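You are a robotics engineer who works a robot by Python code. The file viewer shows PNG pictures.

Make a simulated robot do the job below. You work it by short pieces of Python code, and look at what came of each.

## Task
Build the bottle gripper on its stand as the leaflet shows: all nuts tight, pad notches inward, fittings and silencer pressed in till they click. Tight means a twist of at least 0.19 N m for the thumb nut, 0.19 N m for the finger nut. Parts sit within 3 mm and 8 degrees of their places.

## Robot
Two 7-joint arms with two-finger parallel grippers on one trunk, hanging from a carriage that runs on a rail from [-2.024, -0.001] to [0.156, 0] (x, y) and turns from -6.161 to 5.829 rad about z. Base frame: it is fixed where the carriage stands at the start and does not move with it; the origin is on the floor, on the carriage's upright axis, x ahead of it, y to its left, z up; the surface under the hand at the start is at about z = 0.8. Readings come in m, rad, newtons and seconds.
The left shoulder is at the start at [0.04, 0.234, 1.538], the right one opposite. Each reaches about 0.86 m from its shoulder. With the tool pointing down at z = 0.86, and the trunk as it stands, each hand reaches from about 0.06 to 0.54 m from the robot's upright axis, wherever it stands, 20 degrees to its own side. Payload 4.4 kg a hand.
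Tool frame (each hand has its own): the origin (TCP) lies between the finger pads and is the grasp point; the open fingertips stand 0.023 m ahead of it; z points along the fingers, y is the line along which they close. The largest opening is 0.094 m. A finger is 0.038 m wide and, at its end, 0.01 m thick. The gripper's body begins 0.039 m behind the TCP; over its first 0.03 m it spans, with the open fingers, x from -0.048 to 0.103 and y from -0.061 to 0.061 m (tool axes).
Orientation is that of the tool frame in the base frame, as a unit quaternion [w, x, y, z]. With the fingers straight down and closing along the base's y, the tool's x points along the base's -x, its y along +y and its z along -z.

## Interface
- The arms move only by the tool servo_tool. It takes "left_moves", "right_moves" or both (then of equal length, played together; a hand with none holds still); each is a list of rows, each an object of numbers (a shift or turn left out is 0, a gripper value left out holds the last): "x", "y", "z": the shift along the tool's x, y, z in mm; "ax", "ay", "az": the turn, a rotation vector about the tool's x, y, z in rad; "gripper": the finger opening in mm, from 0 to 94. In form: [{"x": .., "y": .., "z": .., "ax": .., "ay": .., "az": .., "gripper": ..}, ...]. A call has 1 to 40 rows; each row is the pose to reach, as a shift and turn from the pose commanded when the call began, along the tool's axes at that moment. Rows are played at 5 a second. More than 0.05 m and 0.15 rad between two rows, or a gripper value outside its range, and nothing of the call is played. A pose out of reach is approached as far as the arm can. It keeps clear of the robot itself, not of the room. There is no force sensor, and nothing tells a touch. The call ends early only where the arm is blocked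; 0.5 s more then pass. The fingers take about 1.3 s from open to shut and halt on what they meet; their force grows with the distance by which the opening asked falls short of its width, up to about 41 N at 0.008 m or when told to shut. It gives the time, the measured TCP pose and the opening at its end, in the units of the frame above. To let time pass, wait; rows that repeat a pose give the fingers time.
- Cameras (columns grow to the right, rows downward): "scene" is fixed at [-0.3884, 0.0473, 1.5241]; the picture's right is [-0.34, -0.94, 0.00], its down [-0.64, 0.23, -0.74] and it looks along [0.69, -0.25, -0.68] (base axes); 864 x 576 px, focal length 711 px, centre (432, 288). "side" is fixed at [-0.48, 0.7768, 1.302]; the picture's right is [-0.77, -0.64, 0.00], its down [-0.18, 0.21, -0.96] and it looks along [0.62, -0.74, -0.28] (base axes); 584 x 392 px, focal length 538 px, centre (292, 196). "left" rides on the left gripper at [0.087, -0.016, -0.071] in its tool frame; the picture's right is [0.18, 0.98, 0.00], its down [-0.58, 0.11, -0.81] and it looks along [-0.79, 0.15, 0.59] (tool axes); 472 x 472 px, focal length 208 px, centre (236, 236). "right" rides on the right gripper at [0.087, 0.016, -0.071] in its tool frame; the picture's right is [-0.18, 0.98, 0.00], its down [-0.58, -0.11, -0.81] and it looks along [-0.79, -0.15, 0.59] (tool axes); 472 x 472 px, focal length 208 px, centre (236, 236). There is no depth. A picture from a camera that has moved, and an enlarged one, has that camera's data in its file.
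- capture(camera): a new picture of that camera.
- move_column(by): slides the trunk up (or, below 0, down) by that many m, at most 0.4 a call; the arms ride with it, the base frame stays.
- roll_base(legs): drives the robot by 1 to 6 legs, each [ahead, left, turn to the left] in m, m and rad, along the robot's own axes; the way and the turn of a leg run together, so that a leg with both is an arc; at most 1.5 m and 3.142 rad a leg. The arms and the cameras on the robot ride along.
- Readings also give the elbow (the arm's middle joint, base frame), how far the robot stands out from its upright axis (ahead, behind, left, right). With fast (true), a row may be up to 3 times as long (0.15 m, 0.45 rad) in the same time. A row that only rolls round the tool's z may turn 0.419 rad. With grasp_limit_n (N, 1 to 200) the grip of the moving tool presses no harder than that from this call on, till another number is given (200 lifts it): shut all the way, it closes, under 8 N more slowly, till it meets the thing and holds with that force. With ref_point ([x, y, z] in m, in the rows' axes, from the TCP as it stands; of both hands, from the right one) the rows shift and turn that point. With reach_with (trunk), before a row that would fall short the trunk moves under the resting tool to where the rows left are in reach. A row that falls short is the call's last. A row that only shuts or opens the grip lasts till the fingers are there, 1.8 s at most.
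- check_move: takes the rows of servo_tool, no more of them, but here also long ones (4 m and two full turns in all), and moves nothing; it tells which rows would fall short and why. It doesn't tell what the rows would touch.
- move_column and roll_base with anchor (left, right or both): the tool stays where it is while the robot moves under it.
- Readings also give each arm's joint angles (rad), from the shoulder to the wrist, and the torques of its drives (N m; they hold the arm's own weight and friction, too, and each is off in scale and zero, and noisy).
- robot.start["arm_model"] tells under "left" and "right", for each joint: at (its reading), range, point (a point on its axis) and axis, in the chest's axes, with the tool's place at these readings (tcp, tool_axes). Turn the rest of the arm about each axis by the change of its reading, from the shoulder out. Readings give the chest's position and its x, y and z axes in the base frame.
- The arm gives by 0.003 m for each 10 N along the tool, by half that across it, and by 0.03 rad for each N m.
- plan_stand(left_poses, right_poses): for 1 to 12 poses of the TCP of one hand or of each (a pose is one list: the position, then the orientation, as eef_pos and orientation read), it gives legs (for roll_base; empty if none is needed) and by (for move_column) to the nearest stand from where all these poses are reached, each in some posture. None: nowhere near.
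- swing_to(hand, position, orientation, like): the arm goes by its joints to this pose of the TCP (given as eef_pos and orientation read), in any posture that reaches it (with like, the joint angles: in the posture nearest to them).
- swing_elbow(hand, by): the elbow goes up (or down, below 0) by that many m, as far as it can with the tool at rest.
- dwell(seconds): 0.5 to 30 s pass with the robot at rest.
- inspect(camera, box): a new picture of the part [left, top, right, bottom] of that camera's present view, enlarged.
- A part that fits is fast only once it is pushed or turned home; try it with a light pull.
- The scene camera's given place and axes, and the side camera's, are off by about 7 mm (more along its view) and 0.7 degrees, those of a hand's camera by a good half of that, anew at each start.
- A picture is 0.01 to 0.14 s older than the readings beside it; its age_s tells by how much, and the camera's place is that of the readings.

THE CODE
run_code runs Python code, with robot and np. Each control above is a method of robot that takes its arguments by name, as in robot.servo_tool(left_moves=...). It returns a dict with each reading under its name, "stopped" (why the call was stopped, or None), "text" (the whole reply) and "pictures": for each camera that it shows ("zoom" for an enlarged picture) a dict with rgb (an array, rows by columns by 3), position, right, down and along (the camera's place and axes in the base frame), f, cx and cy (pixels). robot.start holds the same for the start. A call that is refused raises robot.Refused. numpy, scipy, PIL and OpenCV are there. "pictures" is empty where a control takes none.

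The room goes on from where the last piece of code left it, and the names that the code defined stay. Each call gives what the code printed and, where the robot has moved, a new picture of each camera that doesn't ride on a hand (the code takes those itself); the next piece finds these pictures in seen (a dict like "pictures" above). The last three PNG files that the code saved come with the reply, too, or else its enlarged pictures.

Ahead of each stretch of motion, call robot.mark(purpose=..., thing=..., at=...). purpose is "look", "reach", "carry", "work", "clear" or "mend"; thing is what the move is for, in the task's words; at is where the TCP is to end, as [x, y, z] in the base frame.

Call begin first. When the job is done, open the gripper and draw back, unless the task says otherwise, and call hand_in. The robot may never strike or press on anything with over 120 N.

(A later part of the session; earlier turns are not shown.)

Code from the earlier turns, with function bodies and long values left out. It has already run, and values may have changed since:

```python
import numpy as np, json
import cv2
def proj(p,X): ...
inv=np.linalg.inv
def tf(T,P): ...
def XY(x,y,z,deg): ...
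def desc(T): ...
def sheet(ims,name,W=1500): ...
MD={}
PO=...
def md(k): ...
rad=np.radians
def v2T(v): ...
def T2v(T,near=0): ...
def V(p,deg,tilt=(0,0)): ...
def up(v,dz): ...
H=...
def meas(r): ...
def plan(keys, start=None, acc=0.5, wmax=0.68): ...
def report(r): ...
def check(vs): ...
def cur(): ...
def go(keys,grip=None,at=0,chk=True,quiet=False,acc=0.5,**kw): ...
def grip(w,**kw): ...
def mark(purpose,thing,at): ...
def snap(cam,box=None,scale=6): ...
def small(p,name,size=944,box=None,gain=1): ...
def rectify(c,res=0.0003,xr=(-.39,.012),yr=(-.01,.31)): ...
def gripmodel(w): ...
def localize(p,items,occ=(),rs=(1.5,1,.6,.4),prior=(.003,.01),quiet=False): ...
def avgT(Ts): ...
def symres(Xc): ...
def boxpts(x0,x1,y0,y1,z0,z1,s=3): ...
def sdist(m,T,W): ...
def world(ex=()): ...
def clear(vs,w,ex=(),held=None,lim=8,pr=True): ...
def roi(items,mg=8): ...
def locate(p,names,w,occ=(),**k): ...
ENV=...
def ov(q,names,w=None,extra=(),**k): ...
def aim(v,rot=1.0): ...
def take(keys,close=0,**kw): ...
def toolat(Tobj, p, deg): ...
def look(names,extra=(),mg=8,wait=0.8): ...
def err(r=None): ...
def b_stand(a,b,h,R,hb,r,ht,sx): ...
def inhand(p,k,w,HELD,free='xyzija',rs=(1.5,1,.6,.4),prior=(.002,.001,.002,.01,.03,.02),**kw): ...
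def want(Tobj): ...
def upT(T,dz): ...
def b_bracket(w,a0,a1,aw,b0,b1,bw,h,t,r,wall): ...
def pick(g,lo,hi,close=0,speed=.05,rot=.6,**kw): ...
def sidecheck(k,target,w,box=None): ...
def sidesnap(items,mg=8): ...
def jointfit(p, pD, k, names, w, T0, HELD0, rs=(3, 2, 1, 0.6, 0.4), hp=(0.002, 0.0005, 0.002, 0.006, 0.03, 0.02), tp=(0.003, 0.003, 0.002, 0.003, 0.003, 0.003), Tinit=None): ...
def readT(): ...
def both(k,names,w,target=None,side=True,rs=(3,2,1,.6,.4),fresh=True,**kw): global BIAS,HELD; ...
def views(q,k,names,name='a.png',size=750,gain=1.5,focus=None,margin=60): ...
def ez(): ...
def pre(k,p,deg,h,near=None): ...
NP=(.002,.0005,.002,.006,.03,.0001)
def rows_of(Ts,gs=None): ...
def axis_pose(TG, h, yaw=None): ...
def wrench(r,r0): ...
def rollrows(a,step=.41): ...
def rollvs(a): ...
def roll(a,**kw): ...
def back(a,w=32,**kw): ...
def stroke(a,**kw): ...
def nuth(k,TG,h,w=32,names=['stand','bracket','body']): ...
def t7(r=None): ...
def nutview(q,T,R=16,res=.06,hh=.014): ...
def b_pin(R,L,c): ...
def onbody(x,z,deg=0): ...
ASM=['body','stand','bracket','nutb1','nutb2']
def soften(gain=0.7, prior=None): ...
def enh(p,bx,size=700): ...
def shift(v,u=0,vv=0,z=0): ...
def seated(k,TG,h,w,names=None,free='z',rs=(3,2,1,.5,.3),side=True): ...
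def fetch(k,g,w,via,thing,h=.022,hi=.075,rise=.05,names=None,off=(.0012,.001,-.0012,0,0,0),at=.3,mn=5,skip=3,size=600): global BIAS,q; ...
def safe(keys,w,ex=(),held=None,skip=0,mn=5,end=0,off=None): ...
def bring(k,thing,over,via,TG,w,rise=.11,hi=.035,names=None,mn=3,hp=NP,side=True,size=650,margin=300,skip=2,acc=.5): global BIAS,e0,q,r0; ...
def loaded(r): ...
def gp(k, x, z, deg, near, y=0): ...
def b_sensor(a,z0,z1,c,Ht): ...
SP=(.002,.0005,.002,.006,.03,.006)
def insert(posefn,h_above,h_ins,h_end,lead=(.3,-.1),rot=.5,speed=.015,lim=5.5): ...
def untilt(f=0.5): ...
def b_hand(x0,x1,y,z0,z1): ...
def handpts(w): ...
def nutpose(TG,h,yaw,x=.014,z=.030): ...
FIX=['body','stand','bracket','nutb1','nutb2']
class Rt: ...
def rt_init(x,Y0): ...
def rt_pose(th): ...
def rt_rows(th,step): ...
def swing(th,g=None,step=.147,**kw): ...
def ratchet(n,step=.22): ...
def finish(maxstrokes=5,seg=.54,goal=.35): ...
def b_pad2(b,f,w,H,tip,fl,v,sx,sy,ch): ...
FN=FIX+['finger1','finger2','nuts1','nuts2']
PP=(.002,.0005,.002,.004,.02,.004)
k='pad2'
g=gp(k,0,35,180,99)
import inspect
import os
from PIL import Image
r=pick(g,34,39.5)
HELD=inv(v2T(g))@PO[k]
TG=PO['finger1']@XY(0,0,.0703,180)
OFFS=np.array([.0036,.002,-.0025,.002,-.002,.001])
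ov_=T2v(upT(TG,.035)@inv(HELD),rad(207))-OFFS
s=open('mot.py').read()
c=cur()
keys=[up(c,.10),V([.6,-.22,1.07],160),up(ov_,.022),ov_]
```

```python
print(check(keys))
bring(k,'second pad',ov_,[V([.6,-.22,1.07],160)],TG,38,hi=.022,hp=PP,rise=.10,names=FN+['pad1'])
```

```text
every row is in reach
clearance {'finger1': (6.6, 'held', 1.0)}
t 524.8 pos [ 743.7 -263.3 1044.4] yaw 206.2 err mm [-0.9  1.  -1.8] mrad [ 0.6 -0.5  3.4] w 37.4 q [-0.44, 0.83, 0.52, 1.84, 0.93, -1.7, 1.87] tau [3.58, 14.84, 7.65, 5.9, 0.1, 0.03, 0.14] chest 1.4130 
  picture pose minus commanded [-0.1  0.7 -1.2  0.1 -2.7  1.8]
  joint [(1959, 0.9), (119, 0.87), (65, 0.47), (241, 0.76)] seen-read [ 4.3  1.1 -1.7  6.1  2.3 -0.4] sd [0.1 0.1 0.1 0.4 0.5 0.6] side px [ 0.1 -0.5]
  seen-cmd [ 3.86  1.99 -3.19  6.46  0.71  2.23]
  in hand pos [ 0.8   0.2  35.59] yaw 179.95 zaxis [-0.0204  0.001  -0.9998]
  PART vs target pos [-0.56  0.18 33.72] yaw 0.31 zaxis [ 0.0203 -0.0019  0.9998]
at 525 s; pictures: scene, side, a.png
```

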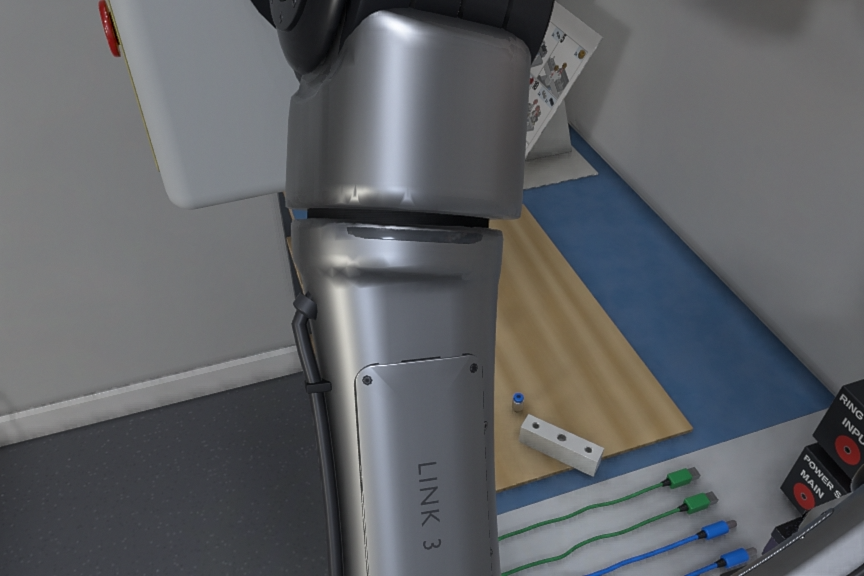

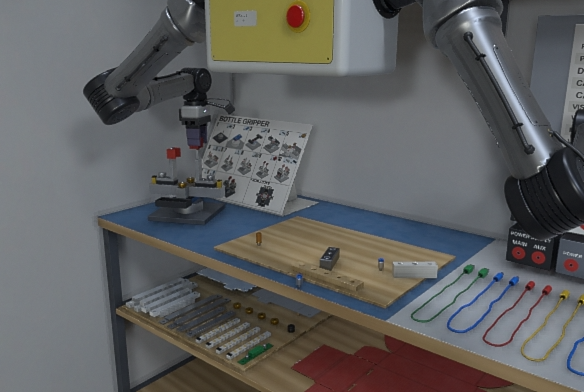

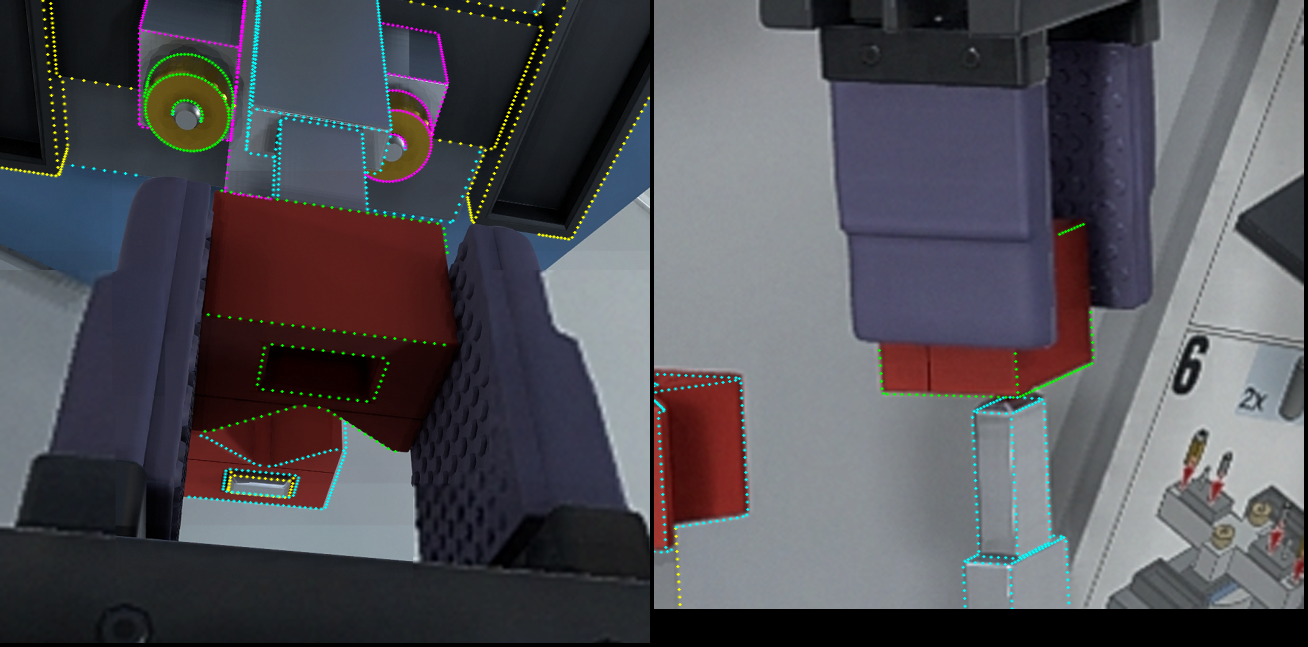

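```python
soften(.8);untilt(.7)
mark('work','second pad onto the finger',(TG@inv(HELD))[:3,3])
r=insert(lambda h:want(upT(TG,h)),.032,[.024],-.0025,speed=.018)
q=both(k,FN+['pad1'],38,target=TG,hp=PP)
views(q,k,FN+['pad1'],focus=k,margin=300,size=650)
```

```text
F [-2.9  4.1  9.1] dz 3.3
    F [-1.1 -0.6 -0.6] dz -0.9
t 527.8 pos [ 745.2 -263.  1010.3] yaw 206.1 err mm [1.2 0.4 0.4] mrad [ 0.3 -0.7  4.6] w 37.4 q [-0.42, 0.81, 0.46, 1.78, 0.87, -1.63, 1.85] tau [2.52, 12.99, 6.07, 3.82, -0.26, -0.09, 0.1] chest 1.4131 
    F [-2.1  0.1  7. ] dz 1.9
  picture pose minus commanded [ 0.3 -1.7  1.   0.8 -3.8  4.1]
  joint [(1726, 0.92), (120, 0.7), (69, 0.27), (205, 0.74)] seen-read [ 3.5  2.  -1.   5.7  1.8 -0.1] sd [0.1 0.1 0.1 0.4 0.5 0.6] side px [ 0.2 -0.5]
  seen-cmd [ 4.21  1.39 -0.3   6.28 -0.5   4.25]
  in hand pos [ 0.63  0.14 35.81] yaw 179.88 zaxis [-0.0189  0.0019 -0.9998]
  PART vs target pos [-0.08  0.44  0.04] yaw 0.27 zaxis [0.0078 0.0003 1.    ]
at 528 s; pictures: scene, side, a.png
```

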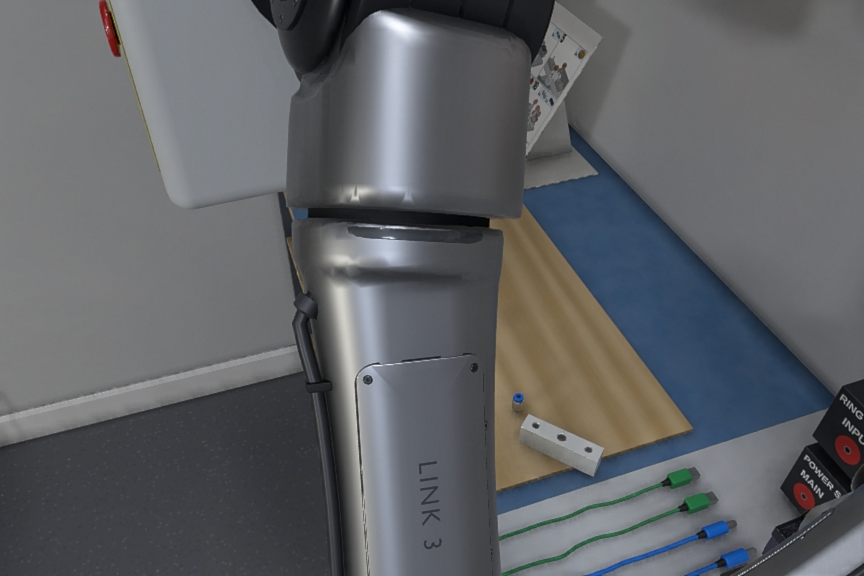

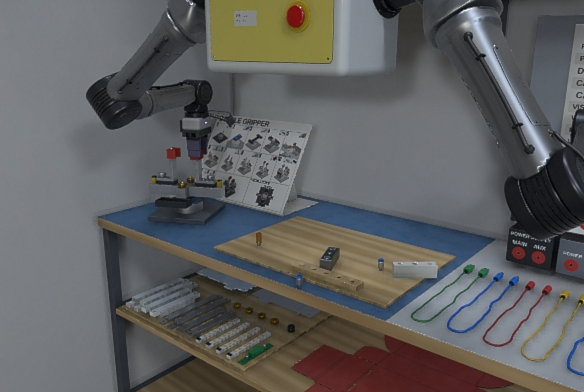

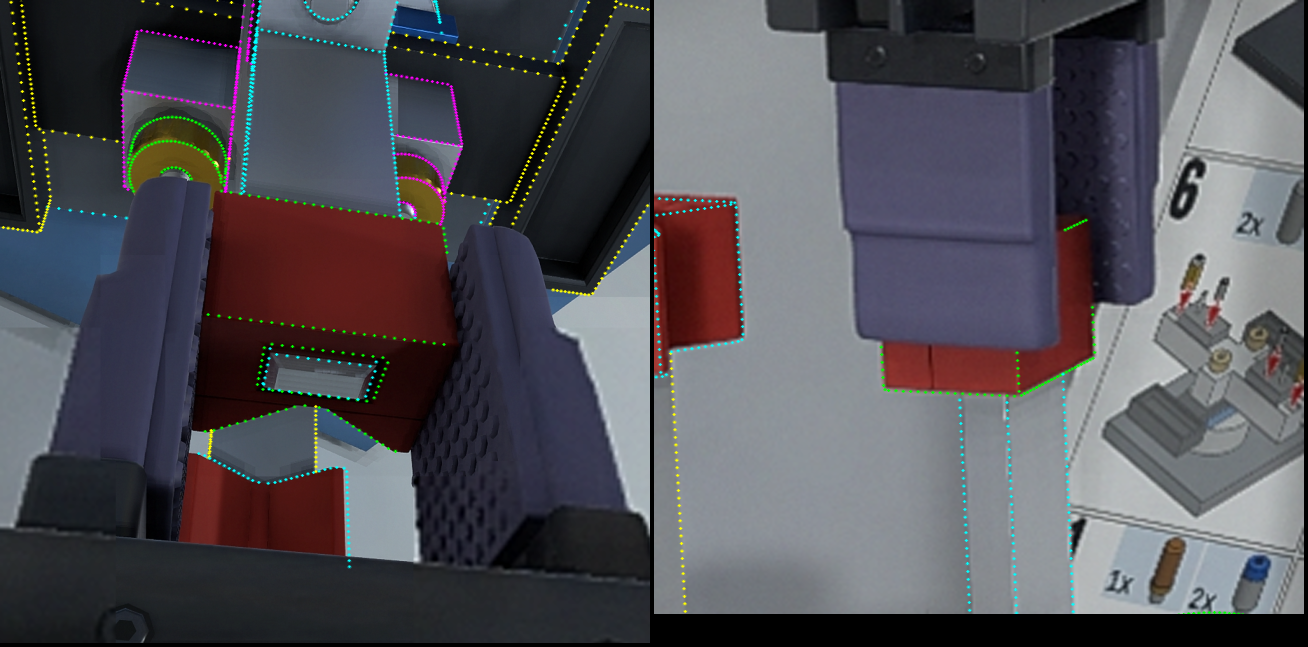

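```python
mark('clear','second pad',cur())
grip(54);PO[k]=TG.copy()
z=robot.inspect(camera='side',box=[200,145,320,225])['pictures']['zoom']
Image.fromarray(cv2.resize(z['rgb'],None,fx=2,fy=2,interpolation=cv2.INTER_CUBIC)).save('a.png')
print(z['rgb'].shape)
print(os.listdir('pics')[:10],len(os.listdir('pics')))
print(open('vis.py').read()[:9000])
```

```text
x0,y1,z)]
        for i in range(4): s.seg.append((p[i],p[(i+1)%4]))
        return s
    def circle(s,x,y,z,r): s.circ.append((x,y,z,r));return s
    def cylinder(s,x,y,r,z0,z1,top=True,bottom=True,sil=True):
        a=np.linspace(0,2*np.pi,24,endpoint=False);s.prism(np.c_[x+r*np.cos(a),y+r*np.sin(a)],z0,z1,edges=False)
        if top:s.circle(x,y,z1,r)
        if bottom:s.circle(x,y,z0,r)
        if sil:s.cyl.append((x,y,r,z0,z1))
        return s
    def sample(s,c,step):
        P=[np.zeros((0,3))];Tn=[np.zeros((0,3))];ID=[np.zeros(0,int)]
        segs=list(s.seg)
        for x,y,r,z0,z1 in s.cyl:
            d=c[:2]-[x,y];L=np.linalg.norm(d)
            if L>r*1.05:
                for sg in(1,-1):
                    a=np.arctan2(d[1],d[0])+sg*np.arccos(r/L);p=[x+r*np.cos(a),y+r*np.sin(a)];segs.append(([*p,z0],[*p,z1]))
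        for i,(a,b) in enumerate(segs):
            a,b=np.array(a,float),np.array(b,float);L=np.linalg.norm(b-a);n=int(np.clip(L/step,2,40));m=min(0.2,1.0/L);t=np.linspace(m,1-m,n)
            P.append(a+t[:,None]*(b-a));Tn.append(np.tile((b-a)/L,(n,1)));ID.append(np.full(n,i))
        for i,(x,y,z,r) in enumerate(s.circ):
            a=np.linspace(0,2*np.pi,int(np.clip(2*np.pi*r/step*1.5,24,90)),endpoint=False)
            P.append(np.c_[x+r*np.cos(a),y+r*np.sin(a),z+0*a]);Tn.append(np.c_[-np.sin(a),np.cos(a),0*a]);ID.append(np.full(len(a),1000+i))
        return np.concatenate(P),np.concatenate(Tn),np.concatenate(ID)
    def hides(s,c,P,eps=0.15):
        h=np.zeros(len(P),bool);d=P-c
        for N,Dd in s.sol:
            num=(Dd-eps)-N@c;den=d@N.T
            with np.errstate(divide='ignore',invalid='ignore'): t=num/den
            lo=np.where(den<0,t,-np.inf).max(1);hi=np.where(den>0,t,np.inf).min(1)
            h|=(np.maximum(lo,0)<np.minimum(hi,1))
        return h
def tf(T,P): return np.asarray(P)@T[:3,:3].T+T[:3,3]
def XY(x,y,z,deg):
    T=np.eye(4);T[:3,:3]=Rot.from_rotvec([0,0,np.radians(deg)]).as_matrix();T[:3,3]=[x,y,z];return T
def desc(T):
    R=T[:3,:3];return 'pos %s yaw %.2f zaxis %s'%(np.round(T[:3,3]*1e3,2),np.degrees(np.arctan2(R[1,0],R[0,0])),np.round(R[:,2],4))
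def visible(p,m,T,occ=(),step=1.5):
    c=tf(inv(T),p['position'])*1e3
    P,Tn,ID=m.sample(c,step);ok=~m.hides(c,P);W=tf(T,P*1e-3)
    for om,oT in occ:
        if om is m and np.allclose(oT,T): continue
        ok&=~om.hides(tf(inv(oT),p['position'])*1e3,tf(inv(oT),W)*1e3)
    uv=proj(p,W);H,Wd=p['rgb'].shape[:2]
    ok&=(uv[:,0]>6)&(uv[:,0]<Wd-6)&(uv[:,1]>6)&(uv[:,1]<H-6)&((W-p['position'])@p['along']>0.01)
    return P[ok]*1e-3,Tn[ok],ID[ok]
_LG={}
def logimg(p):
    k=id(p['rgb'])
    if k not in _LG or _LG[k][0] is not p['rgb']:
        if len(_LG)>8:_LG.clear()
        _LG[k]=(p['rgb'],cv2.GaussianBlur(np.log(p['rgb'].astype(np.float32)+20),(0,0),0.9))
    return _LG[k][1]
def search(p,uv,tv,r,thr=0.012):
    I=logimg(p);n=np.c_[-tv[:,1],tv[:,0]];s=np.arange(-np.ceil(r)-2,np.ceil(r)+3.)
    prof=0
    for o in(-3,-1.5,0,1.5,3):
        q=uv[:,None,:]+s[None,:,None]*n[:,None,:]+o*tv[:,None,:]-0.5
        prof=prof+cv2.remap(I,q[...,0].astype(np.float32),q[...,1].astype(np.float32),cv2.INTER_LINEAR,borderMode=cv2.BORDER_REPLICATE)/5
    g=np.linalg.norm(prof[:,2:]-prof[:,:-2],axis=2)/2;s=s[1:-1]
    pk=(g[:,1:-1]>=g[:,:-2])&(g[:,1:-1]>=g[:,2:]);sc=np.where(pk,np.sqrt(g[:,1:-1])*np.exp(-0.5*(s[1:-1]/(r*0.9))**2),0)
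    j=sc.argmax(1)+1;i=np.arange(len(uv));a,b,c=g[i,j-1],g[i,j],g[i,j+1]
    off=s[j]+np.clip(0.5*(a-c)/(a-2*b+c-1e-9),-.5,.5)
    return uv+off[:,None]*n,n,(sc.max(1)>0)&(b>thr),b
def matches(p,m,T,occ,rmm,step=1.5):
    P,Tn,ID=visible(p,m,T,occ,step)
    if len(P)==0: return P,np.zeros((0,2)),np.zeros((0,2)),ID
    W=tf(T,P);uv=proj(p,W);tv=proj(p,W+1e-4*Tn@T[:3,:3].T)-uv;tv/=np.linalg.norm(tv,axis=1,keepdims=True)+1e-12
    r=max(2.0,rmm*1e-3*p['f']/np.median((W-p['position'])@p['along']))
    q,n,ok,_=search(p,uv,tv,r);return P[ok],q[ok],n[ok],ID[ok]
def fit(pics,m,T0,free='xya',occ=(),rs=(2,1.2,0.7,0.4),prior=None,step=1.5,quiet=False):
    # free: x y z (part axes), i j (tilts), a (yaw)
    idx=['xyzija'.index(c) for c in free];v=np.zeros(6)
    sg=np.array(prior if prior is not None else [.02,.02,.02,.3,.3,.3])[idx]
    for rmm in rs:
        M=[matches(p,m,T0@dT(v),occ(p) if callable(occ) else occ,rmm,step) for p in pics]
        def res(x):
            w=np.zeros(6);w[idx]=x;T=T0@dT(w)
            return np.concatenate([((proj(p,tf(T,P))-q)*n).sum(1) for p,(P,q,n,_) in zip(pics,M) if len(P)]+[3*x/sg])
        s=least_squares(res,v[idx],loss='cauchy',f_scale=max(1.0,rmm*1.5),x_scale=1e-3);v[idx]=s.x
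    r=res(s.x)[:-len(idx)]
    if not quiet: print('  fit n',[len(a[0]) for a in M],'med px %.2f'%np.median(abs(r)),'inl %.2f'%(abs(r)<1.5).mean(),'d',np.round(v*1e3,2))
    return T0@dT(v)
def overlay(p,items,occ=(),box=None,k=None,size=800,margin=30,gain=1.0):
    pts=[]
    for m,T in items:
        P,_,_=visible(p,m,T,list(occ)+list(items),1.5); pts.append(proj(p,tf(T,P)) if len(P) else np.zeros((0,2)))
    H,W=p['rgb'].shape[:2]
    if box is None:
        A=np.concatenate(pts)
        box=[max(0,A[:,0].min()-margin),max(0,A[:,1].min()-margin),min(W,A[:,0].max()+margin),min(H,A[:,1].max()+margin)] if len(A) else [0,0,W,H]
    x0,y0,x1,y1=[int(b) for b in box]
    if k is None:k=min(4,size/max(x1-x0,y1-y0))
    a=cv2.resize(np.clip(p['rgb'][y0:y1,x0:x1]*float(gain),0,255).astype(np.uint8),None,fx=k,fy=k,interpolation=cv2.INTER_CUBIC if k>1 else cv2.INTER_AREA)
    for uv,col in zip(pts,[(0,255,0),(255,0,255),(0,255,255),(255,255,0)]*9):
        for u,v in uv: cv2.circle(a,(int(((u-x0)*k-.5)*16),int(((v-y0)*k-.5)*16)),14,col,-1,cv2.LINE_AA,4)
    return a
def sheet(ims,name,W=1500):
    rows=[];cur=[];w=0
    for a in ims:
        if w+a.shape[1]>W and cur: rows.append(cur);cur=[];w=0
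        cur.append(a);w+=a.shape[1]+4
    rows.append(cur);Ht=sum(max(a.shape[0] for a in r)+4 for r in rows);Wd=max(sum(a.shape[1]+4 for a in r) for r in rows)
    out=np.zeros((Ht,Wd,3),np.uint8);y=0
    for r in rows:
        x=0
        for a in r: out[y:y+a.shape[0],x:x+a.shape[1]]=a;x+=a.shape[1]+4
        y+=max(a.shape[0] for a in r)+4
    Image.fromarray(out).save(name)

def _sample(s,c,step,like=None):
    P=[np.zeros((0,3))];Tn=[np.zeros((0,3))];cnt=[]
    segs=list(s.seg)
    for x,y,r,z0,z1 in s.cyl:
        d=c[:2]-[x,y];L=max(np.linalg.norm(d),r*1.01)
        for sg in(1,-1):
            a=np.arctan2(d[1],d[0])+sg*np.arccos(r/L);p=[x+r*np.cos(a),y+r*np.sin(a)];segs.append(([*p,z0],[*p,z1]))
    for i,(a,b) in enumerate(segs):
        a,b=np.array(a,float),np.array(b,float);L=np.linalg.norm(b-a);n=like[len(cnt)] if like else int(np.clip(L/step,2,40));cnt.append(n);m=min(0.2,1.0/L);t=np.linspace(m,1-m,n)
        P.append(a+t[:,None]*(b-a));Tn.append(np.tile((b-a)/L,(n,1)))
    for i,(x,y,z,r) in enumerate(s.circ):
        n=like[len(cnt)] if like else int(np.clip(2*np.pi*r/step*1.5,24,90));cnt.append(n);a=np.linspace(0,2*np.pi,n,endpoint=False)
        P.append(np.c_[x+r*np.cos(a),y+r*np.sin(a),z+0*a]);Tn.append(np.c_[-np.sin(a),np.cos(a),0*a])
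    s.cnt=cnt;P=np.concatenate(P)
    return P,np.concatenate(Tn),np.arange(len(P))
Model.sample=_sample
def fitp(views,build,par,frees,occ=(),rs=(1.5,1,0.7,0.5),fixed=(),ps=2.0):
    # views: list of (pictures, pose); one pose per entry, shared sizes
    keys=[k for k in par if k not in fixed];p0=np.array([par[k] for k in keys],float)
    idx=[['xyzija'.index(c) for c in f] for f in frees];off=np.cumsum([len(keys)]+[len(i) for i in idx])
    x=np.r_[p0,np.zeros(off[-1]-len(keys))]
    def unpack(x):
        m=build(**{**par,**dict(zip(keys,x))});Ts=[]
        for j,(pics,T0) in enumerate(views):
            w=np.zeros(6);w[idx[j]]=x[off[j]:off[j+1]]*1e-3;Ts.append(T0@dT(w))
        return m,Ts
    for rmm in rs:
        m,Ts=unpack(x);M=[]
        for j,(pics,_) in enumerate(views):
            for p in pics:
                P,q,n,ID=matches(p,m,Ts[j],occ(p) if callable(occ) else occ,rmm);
at 529 s; pictures: scene, side, a.png
```

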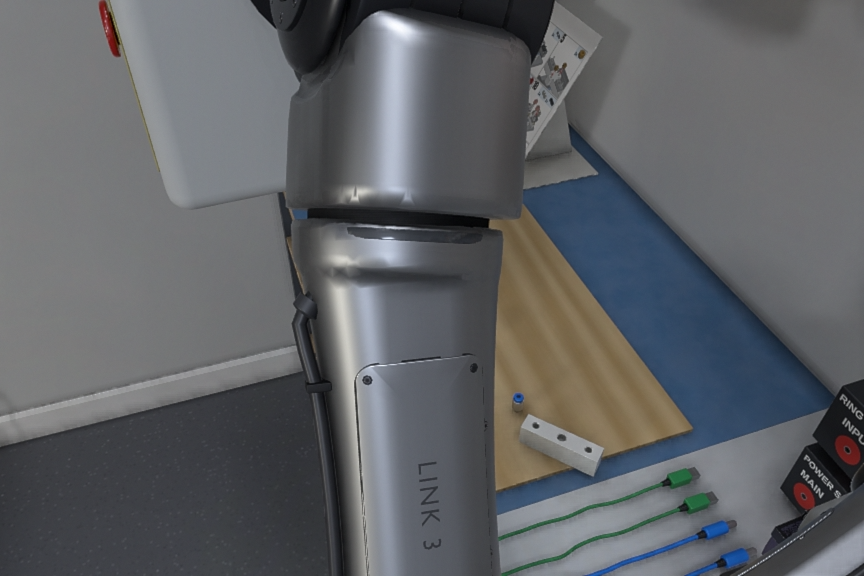

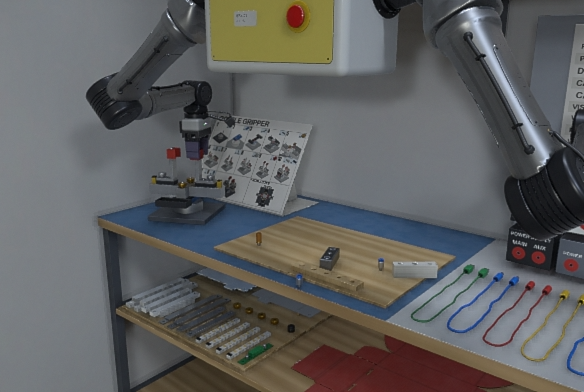

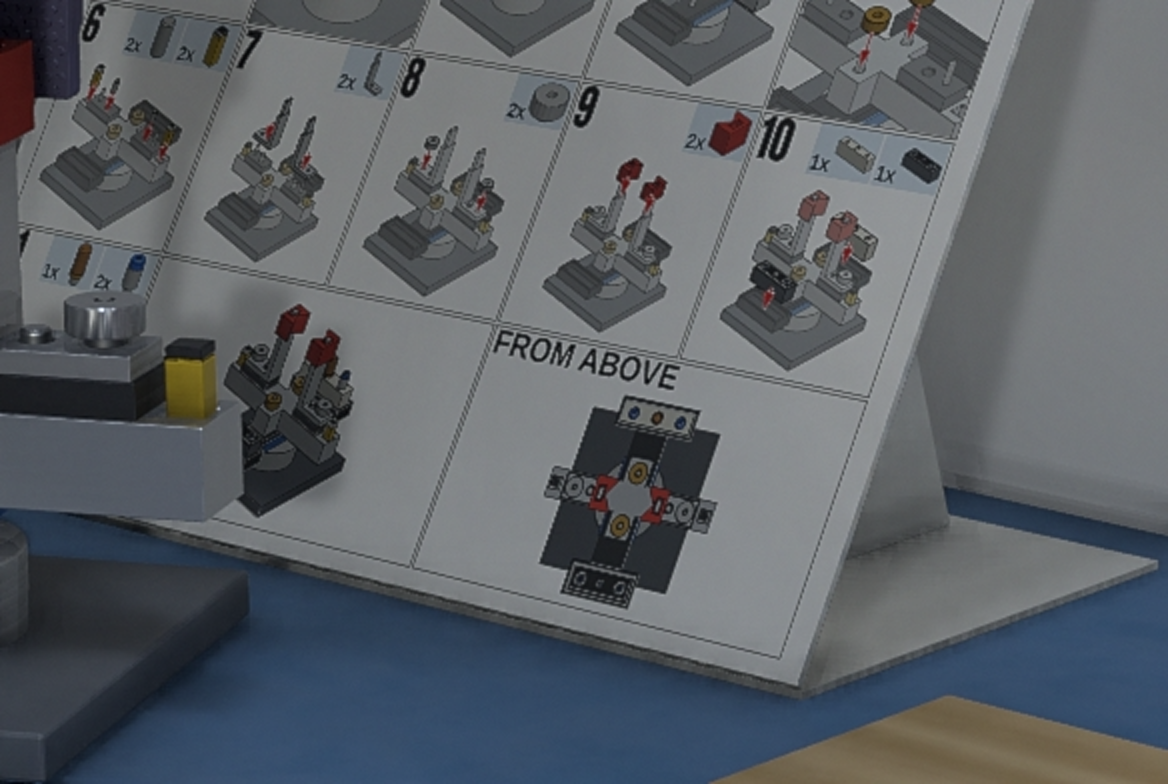

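```python
def zoom(cam,box,k=1,gain=1.):
    z=robot.inspect(camera=cam,box=box)['pictures']['zoom']['rgb']
    return np.clip(cv2.resize(z,None,fx=k,fy=k,interpolation=cv2.INTER_CUBIC)*gain,0,255).astype(np.uint8)
ims=[zoom('side',[246,183,282,210],1.2,1.8),zoom('side',[270,152,302,184],1.2,1.8),zoom('side',[312,243,348,273],1.2,2.0),zoom('scene',[500,385,620,480],.8,1.1)]
sheet(ims,'a.png')
for n in ('white','cam','fit1','fit2','sil'): print(n,desc(PO[n]))
print(MD.keys(),ENV.keys())
print(robot.start.keys())
```

```text
white pos [  24.87 -260.52  804.64] yaw 40.29 zaxis [0. 0. 1.]
cam pos [ 211.97 -196.14  804.16] yaw -67.83 zaxis [0. 0. 1.]
fit1 pos [  98.06 -238.23  804.7 ] yaw 0.00 zaxis [0. 0. 1.]
fit2 pos [195.22 -61.5  796.74] yaw 0.00 zaxis [0. 0. 1.]
sil pos [ 422.41 -176.23  804.97] yaw 0.00 zaxis [0. 0. 1.]
dict_keys(['blue', 'bracket', 'body', 'white', 'cam', 'finger', 'nutb', 'nuts', 'pin', 'sensor', 'fit', 'sil', 'stand', 'pad']) dict_keys(['table', 'board', 'wood', 'leaflet', 'wall'])
dict_keys(['stopped', 'text', 'time_s', 'left_eef_pos', 'left_orientation', 'left_gripper_width', 'left_joint angles', 'left_joint torques', 'left_elbow', 'right_eef_pos', 'right_orientation', 'right_gripper_width', 'right_joint angles', 'right_joint torques', 'right_elbow', 'trunk travel left (down, up)', 'robot x, y, heading', 'stands out', 'chest position', 'chest axes', 'pictures', 'arm_model'])
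at 529 s; pictures: a.png
```

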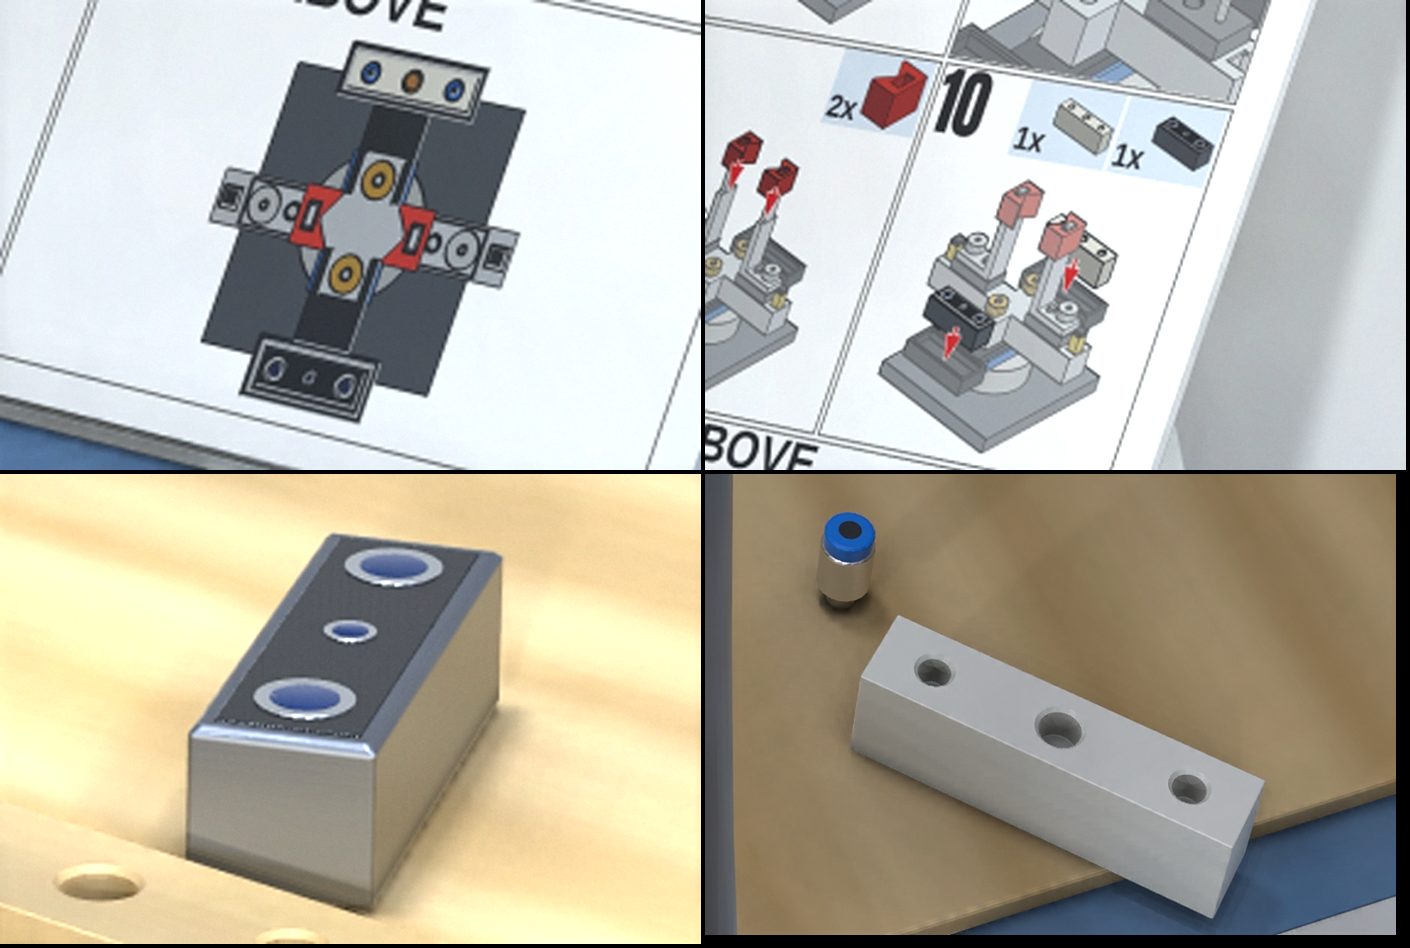

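```python
r=H.last
for kk in ('right_eef_pos','right_orientation','right_elbow','left_elbow','robot x, y, heading','chest position','trunk travel left (down, up)','left_joint angles'): print(kk,r[kk])
print([j['range'] for j in robot.start['arm_model']['left']['joints']] if 'joints' in robot.start['arm_model']['left'] else robot.start['arm_model']['left'])
for yaw in (220,40):
    g=gp('white',0,40,0 if yaw==40 else 180,yaw);print(g,np.degrees(g[3]))
    ks=[up(cur(),.06),V([.55,-.24,1.02],(206+yaw)/2),V([.3,-.26,.95],yaw*.8+206*.2),up(g,.075),up(g,.03),g]
    print(check(ks))
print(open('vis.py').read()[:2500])
```

```text
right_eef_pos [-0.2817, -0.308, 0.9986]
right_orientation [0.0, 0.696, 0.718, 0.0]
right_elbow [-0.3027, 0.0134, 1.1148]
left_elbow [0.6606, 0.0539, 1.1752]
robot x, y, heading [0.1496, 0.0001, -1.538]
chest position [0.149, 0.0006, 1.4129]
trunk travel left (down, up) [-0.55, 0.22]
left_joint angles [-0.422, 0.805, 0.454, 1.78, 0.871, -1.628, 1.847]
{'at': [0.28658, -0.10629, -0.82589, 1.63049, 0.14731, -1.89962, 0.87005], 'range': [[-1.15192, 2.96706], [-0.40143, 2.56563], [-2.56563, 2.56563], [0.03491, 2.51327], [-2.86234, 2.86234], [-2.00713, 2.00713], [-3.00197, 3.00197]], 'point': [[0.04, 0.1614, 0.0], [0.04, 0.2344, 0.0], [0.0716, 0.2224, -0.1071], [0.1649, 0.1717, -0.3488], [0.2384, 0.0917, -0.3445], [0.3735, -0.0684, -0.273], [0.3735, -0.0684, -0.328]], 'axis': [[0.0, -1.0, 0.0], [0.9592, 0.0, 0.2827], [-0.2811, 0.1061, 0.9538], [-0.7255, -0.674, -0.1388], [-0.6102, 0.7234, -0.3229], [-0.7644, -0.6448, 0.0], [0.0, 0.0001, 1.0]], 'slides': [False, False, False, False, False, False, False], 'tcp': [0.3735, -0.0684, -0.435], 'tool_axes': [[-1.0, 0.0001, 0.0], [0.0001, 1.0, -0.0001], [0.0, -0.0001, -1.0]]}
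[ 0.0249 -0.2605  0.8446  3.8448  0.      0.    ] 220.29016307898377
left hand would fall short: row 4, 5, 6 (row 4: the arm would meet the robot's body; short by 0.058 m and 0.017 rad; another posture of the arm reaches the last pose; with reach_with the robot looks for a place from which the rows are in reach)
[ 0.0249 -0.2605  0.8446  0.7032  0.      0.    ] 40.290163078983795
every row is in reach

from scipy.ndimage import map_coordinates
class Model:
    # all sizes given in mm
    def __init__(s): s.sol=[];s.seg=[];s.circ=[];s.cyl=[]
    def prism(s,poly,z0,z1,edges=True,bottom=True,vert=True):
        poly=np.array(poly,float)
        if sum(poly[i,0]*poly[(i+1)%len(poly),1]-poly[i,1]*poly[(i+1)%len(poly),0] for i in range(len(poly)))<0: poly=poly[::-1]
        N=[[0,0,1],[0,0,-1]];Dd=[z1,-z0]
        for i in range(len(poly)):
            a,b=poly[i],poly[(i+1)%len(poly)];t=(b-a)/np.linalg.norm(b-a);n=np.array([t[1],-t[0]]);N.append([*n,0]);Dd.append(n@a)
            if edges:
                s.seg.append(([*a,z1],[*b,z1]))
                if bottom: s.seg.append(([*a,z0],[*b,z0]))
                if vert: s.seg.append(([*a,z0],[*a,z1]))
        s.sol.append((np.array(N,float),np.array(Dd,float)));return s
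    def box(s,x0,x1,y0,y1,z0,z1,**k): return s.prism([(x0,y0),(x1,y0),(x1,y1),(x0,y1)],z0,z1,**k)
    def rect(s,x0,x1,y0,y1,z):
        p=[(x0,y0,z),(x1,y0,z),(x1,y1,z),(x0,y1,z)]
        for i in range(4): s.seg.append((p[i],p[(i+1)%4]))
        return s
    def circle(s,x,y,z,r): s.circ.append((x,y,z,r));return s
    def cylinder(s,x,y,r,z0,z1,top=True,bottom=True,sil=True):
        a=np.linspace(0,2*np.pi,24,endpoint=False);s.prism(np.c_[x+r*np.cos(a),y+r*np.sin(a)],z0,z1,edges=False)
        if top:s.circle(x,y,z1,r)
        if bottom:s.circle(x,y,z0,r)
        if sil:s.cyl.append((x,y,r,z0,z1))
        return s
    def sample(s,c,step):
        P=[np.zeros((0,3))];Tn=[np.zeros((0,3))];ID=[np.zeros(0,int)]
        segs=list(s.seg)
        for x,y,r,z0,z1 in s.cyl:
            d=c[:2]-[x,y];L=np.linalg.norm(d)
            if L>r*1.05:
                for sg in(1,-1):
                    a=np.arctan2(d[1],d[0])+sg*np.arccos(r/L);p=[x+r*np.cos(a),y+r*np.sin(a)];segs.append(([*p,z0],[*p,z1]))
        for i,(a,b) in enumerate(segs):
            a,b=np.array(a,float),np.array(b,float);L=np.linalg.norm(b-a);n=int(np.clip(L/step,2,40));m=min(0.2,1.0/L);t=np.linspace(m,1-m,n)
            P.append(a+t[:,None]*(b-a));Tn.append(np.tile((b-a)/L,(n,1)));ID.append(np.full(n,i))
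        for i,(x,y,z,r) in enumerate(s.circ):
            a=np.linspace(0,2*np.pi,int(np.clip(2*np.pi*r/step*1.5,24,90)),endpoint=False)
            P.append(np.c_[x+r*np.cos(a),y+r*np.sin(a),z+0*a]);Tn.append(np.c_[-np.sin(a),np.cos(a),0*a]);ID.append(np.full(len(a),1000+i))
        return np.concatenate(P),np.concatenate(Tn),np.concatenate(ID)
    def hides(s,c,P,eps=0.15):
at 529 s; pictures: scene, side
```

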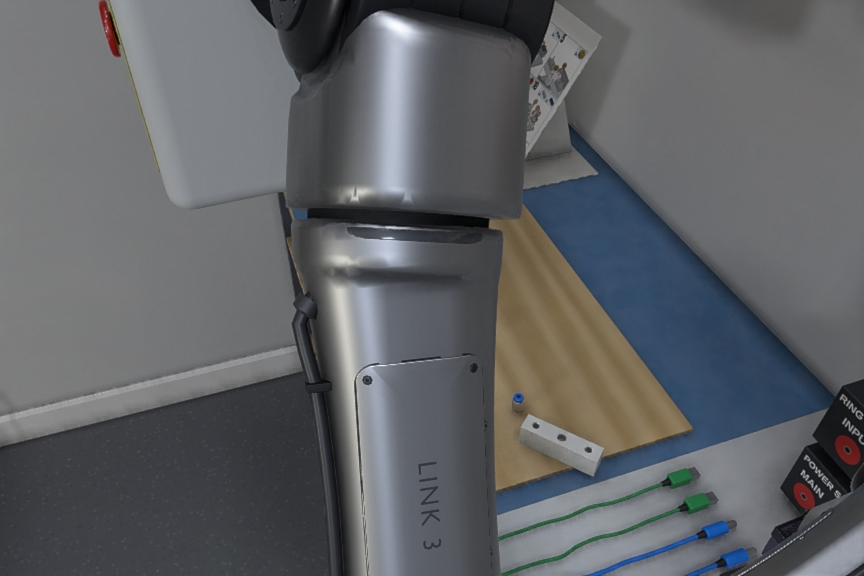

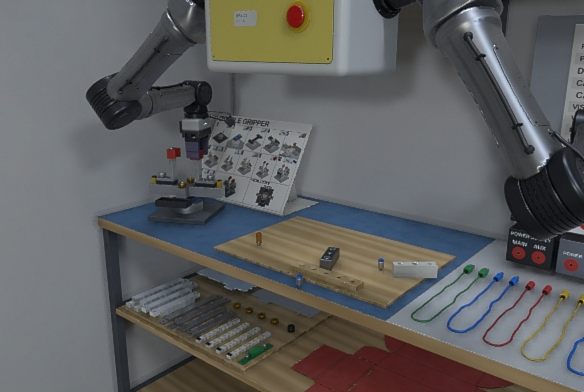

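```python
k='white';g=gp('white',0,40,0,40)
TGw=PO['bracket']@XY(.093,0,.007,90)
print(desc(TGw))
tv=T2v(TGw@inv(inv(v2T(g))@PO[k]),rad(27));print(tv,np.degrees(tv[3]))
via=[V([.55,-.24,1.04],150),V([.25,-.26,.96],82)]
ks=[up(cur(),.05)]+via+[up(g,.075),g,up(g,.1),V([.4,-.3,1.0],35),V([.7,-.33,1.06],28),up(tv,.16),up(tv,.03),tv]
print(check(ks))
fetch(k,g,42,via,'white valve block',h=.025,hi=.075,rise=.05,at=.2)
```

```text
pos [ 825.77 -326.85  860.56] yaw 26.60 zaxis [0. 0. 1.]
[ 0.8258 -0.3269  0.9006  0.4642  0.      0.    ] 26.59639966136425
every row is in reach
clearance {}
clearance {'white': (10.0, 'finger', 1.0)}
t 534.3 pos [  23.4 -261.1  869.9] yaw 40.2 err mm [-0.3  0.4 -0.9] mrad [-0.9 -4.4  0.5] w 42.4 q [0.34, -0.07, -1.35, 1.42, 0.32, -1.56, 0.44] tau [9.54, -10.25, 3.21, 7.98, 0.17, 0.07, 0.11] chest 1.4137 
  picture pose minus commanded [-0.5  0.6 -0.4 -3.1 -1.6 -2. ]
  joint [(305, 0.53)] seen-read [-1.   0.8  0.2 -1.1  1.8 -3.3] sd [0.1 0.1 0.2 1.1 2.  2. ] side px [0. 0.]
  seen-cmd [-1.35  1.33 -0.52 -3.06 -1.25 -4.04]
  in tool pos [ 1.59  1.66 65.7 ] yaw -0.18 zaxis [ 0.0023  0.0036 -1.    ]
at 534 s; pictures: scene, side, a.png
```

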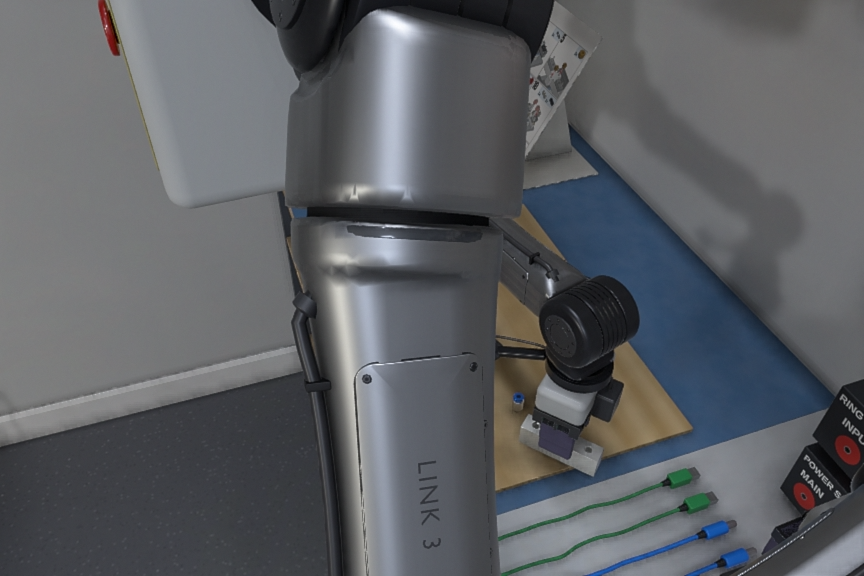

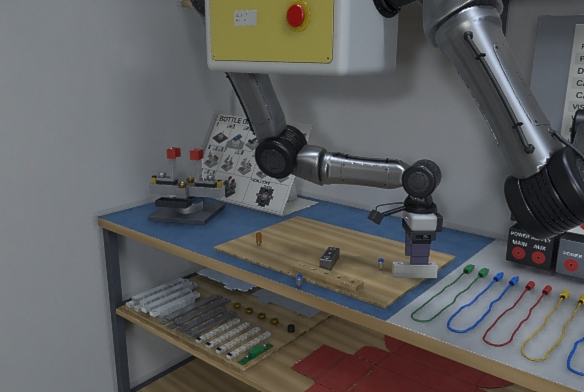

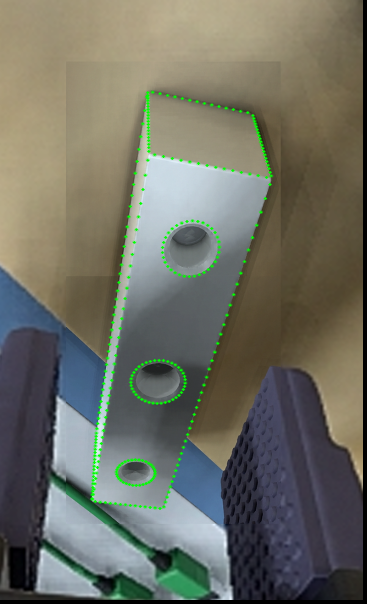

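```python
qW=q
uv=proj(q,tf(PO['white'],np.array([[.033,0,.03],[0,0,.03],[-.033,0,.03]])))
ims=[small(q,None,450,box=[a-130,b-130,a+130,b+130],gain=1.3) for a,b in uv]
sheet(ims,'b.png')
print(md('white').circ)
mark('reach','white valve block',g)
r=pick(g,18,23.5)
HELD=inv(v2T(g))@PO[k];print(desc(HELD))
Image.fromarray(robot.capture(camera='left')['pictures']['left']['rgb']).save('a.png')
```

```text
[(0, 0, 30, 6.5), (33, 0, 30, 5.5), (-33, 0, 30, 5.5)]
t 535.3 pos [  23.4 -260.6  844.4] yaw 40.2 err mm [-2.1  1.1 -1. ] mrad [-2.2 -1.7 -4.3] w 42.4 q [0.33, -0.08, -1.36, 1.33, 0.31, -1.48, 0.42] tau [9.4, -10.35, 2.67, 8.49, 0.05, 0.07, 0.1] chest 1.4136 
t 536.3 pos [  23.5 -260.7  844.7] yaw 40.2 err mm [-2.   1.  -0.7] mrad [-2.2 -5.  -1.2] w 21.6 q [0.33, -0.08, -1.36, 1.33, 0.31, -1.48, 0.42] tau [9.57, -10.65, 2.65, 8.12, 0.15, -0.03, 0.14] chest 1.4137 
pos [ 0.  0. 40.] yaw -0.00 zaxis [ 0.  0. -1.]
at 536 s; pictures: scene, side, b.png, a.png
```

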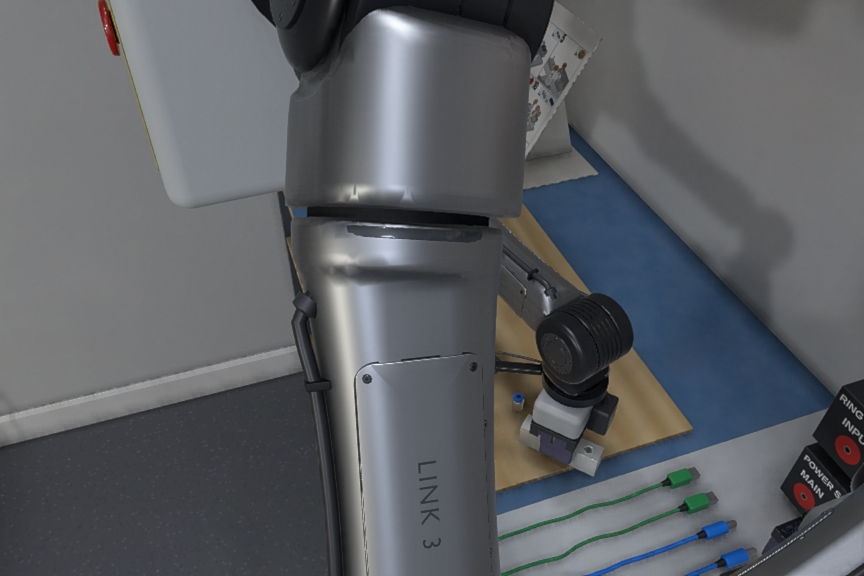

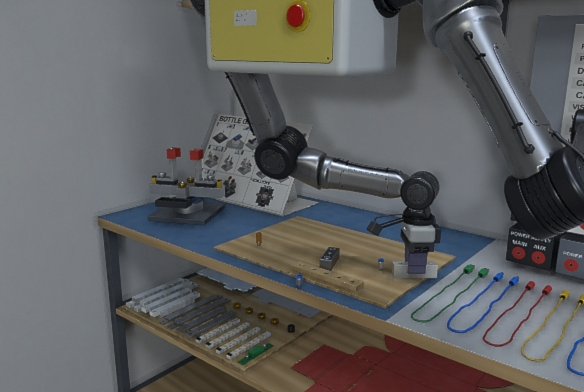

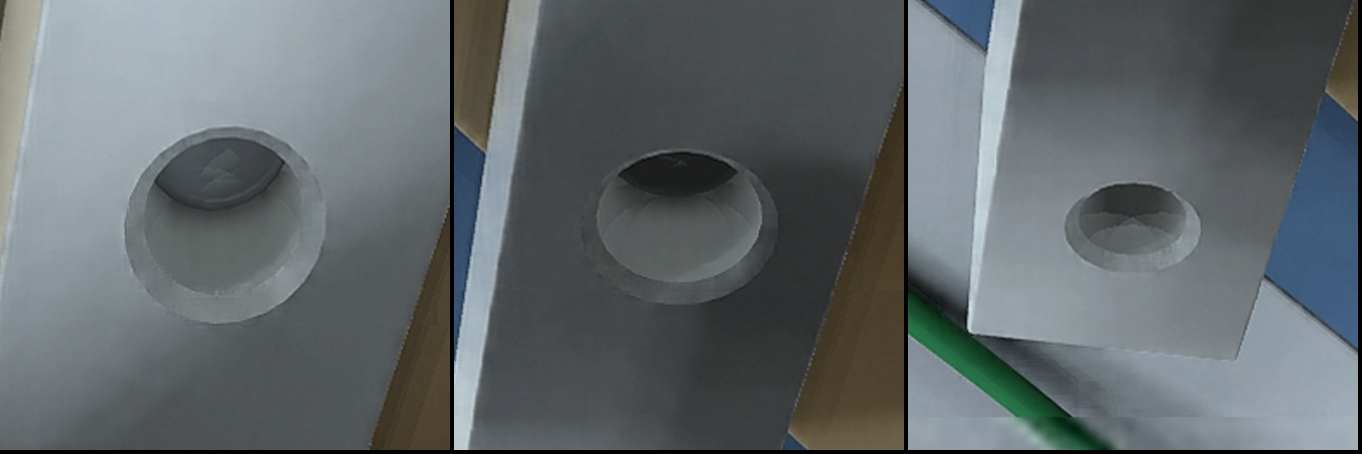

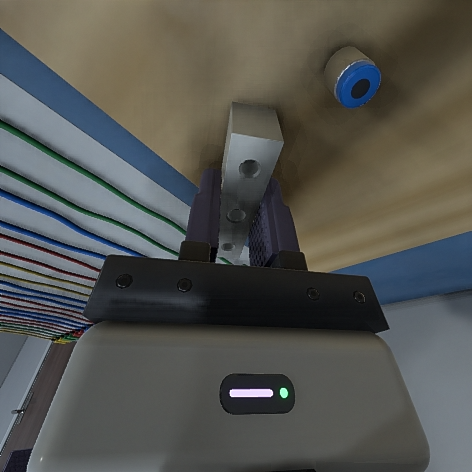

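```python
for c_,T0_,Tt_ in H.hist[-26:]:
    if c_[0]>.65: print(np.round(c_[:3]*1e3),round(np.degrees(c_[3])),np.round((T2v(Tt_,c_[3])-c_)*1e3,1))
TG=TGw
OFFS=np.array([.0036,.002,-.0028,.002,-.001,.001])
ov_=T2v(upT(TG,.017)@inv(HELD),rad(27))-OFFS
via=[V([.35,-.29,.97],35),V([.70,-.335,1.01],28)]
keys=[up(cur(),.07)]+via+[up(ov_,.075),ov_]
vs=plan([(keys[0],.15,.05)]+[(v,.23,.1) for v in via]+[(keys[-2],.2,.025),(ov_,.05)])
print(check(vs[:40]),len(vs))
clear([v+OFFS for v in vs[2:]],22,ex=[k],held=(md(k),HELD),lim=40)
print(FIX,ASM,FN,NP,SP,PP)
Image.fromarray(robot.capture(camera='left')['pictures']['left']['rgb']).save('a.png')
```

```text
[ 746. -264. 1000.] 207 [ 4.   1.7 -1.8  1.9 -0.7 -1.3]
[ 746. -264.  970.] 207 [ 3.3  1.8 -0.7  1.  -2.   2.9]
[ 704. -292.  963.] 57 [ 4.   0.2 -1.3  4.3 -4.3  7.2]
[ 704. -292.  963.] 57 [ 3.5  0.4 -1.5  5.1 -4.5  2.7]
[ 703. -292.  945.] 56 [ 3.5  0.3  0.2  8.3 -6.6  2.4]
[ 697. -275.  945.] -19 [ 3.4  0.8  0.1 -0.8 -3.6  1. ]
[ 707. -294.  945.] 73 [ 3.9  0.9 -2.   3.1  1.8  1.6]
[ 707. -294.  945.] 73 [ 3.3  0.4 -2.7  6.4 -1.3  5.1]
[ 707. -294.  945.] 73 [ 3.3  0.6 -2.5  8.6 -3.8  5.1]
[ 698. -288.  945.] 30 [ 3.4  0.6 -3.  18.9 -4.6  0.1]
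[ 861. -200.  964.] 232 [ 3.7  3.8 -3.9  2.6 -4.7  1. ]
[ 860. -203.  946.] 231 [ 3.8  3.5 -1.   5.7 -1.9 -1.4]
[ 857. -198.  946.] 251 [ 3.   1.8 -3.4 -2.  -6.2  2.6]
[ 866. -216.  946.] 162 [ 2.9  3.4 -3.2  8.1 -0.8  2.9]
[ 858. -197.  946.] 251 [ 3.4  1.9 -2.8  4.1 -7.   2.1]
[ 858. -197.  946.] 251 [ 5.   3.5 -4.1  9.7 -7.2 10.5]
[ 867. -207.  946.] 197 [ 3.7  3.1 -3.3 22.7  0.7 -0.8]
[ 818. -228. 1045.] 207 [ 5.   3.4 -2.2  4.8 -7.9  0.5]
[ 818. -228. 1007.] 207 [ 5.1  2.4 -0.6  6.2 -0.7 -2.1]
[ 745. -264. 1046.] 206 [ 3.9  2.  -3.2  6.5  0.7  2.2]
[ 744. -263. 1010.] 206 [ 4.2  1.4 -0.3  6.3 -0.5  4.2]
every row is in reach 28
clearance {'fit1': (35.9, 'held', 0.0), 'nuts1': (34.3, 'held', 0.68), 'body': (23.1, 'finger', 1.0), 'finger1': (18.2, 'held', 0.77), 'pad2': (13.0, 'held', 0.77), 'pad1': (15.2, 'wrist', 1.0), 'finger2': (30.9, 'body', 0.96), 'nutb1': (25.1, 'finger', 1.0), 'stand': (33.4, 'finger', 1.0), 'bracket': (6.4, 'held', 1.0), 'blue': (36.5, 'held', 0.99)}
['body', 'stand', 'bracket', 'nutb1', 'nutb2'] ['body', 'stand', 'bracket', 'nutb1', 'nutb2', 'pin1', 'pin2', 'sensor1', 'sensor2', 'finger2', 'finger1', 'nuts1', 'nuts2', 'pad1'] ['body', 'stand', 'bracket', 'nutb1', 'nutb2', 'finger1', 'finger2', 'nuts1', 'nuts2'] (0.002, 0.0005, 0.002, 0.006, 0.03, 0.0001) (0.002, 0.0005, 0.002, 0.006, 0.03, 0.006) (0.002, 0.0005, 0.002, 0.004, 0.02, 0.004)
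at 536 s; pictures: scene, side, a.png
```

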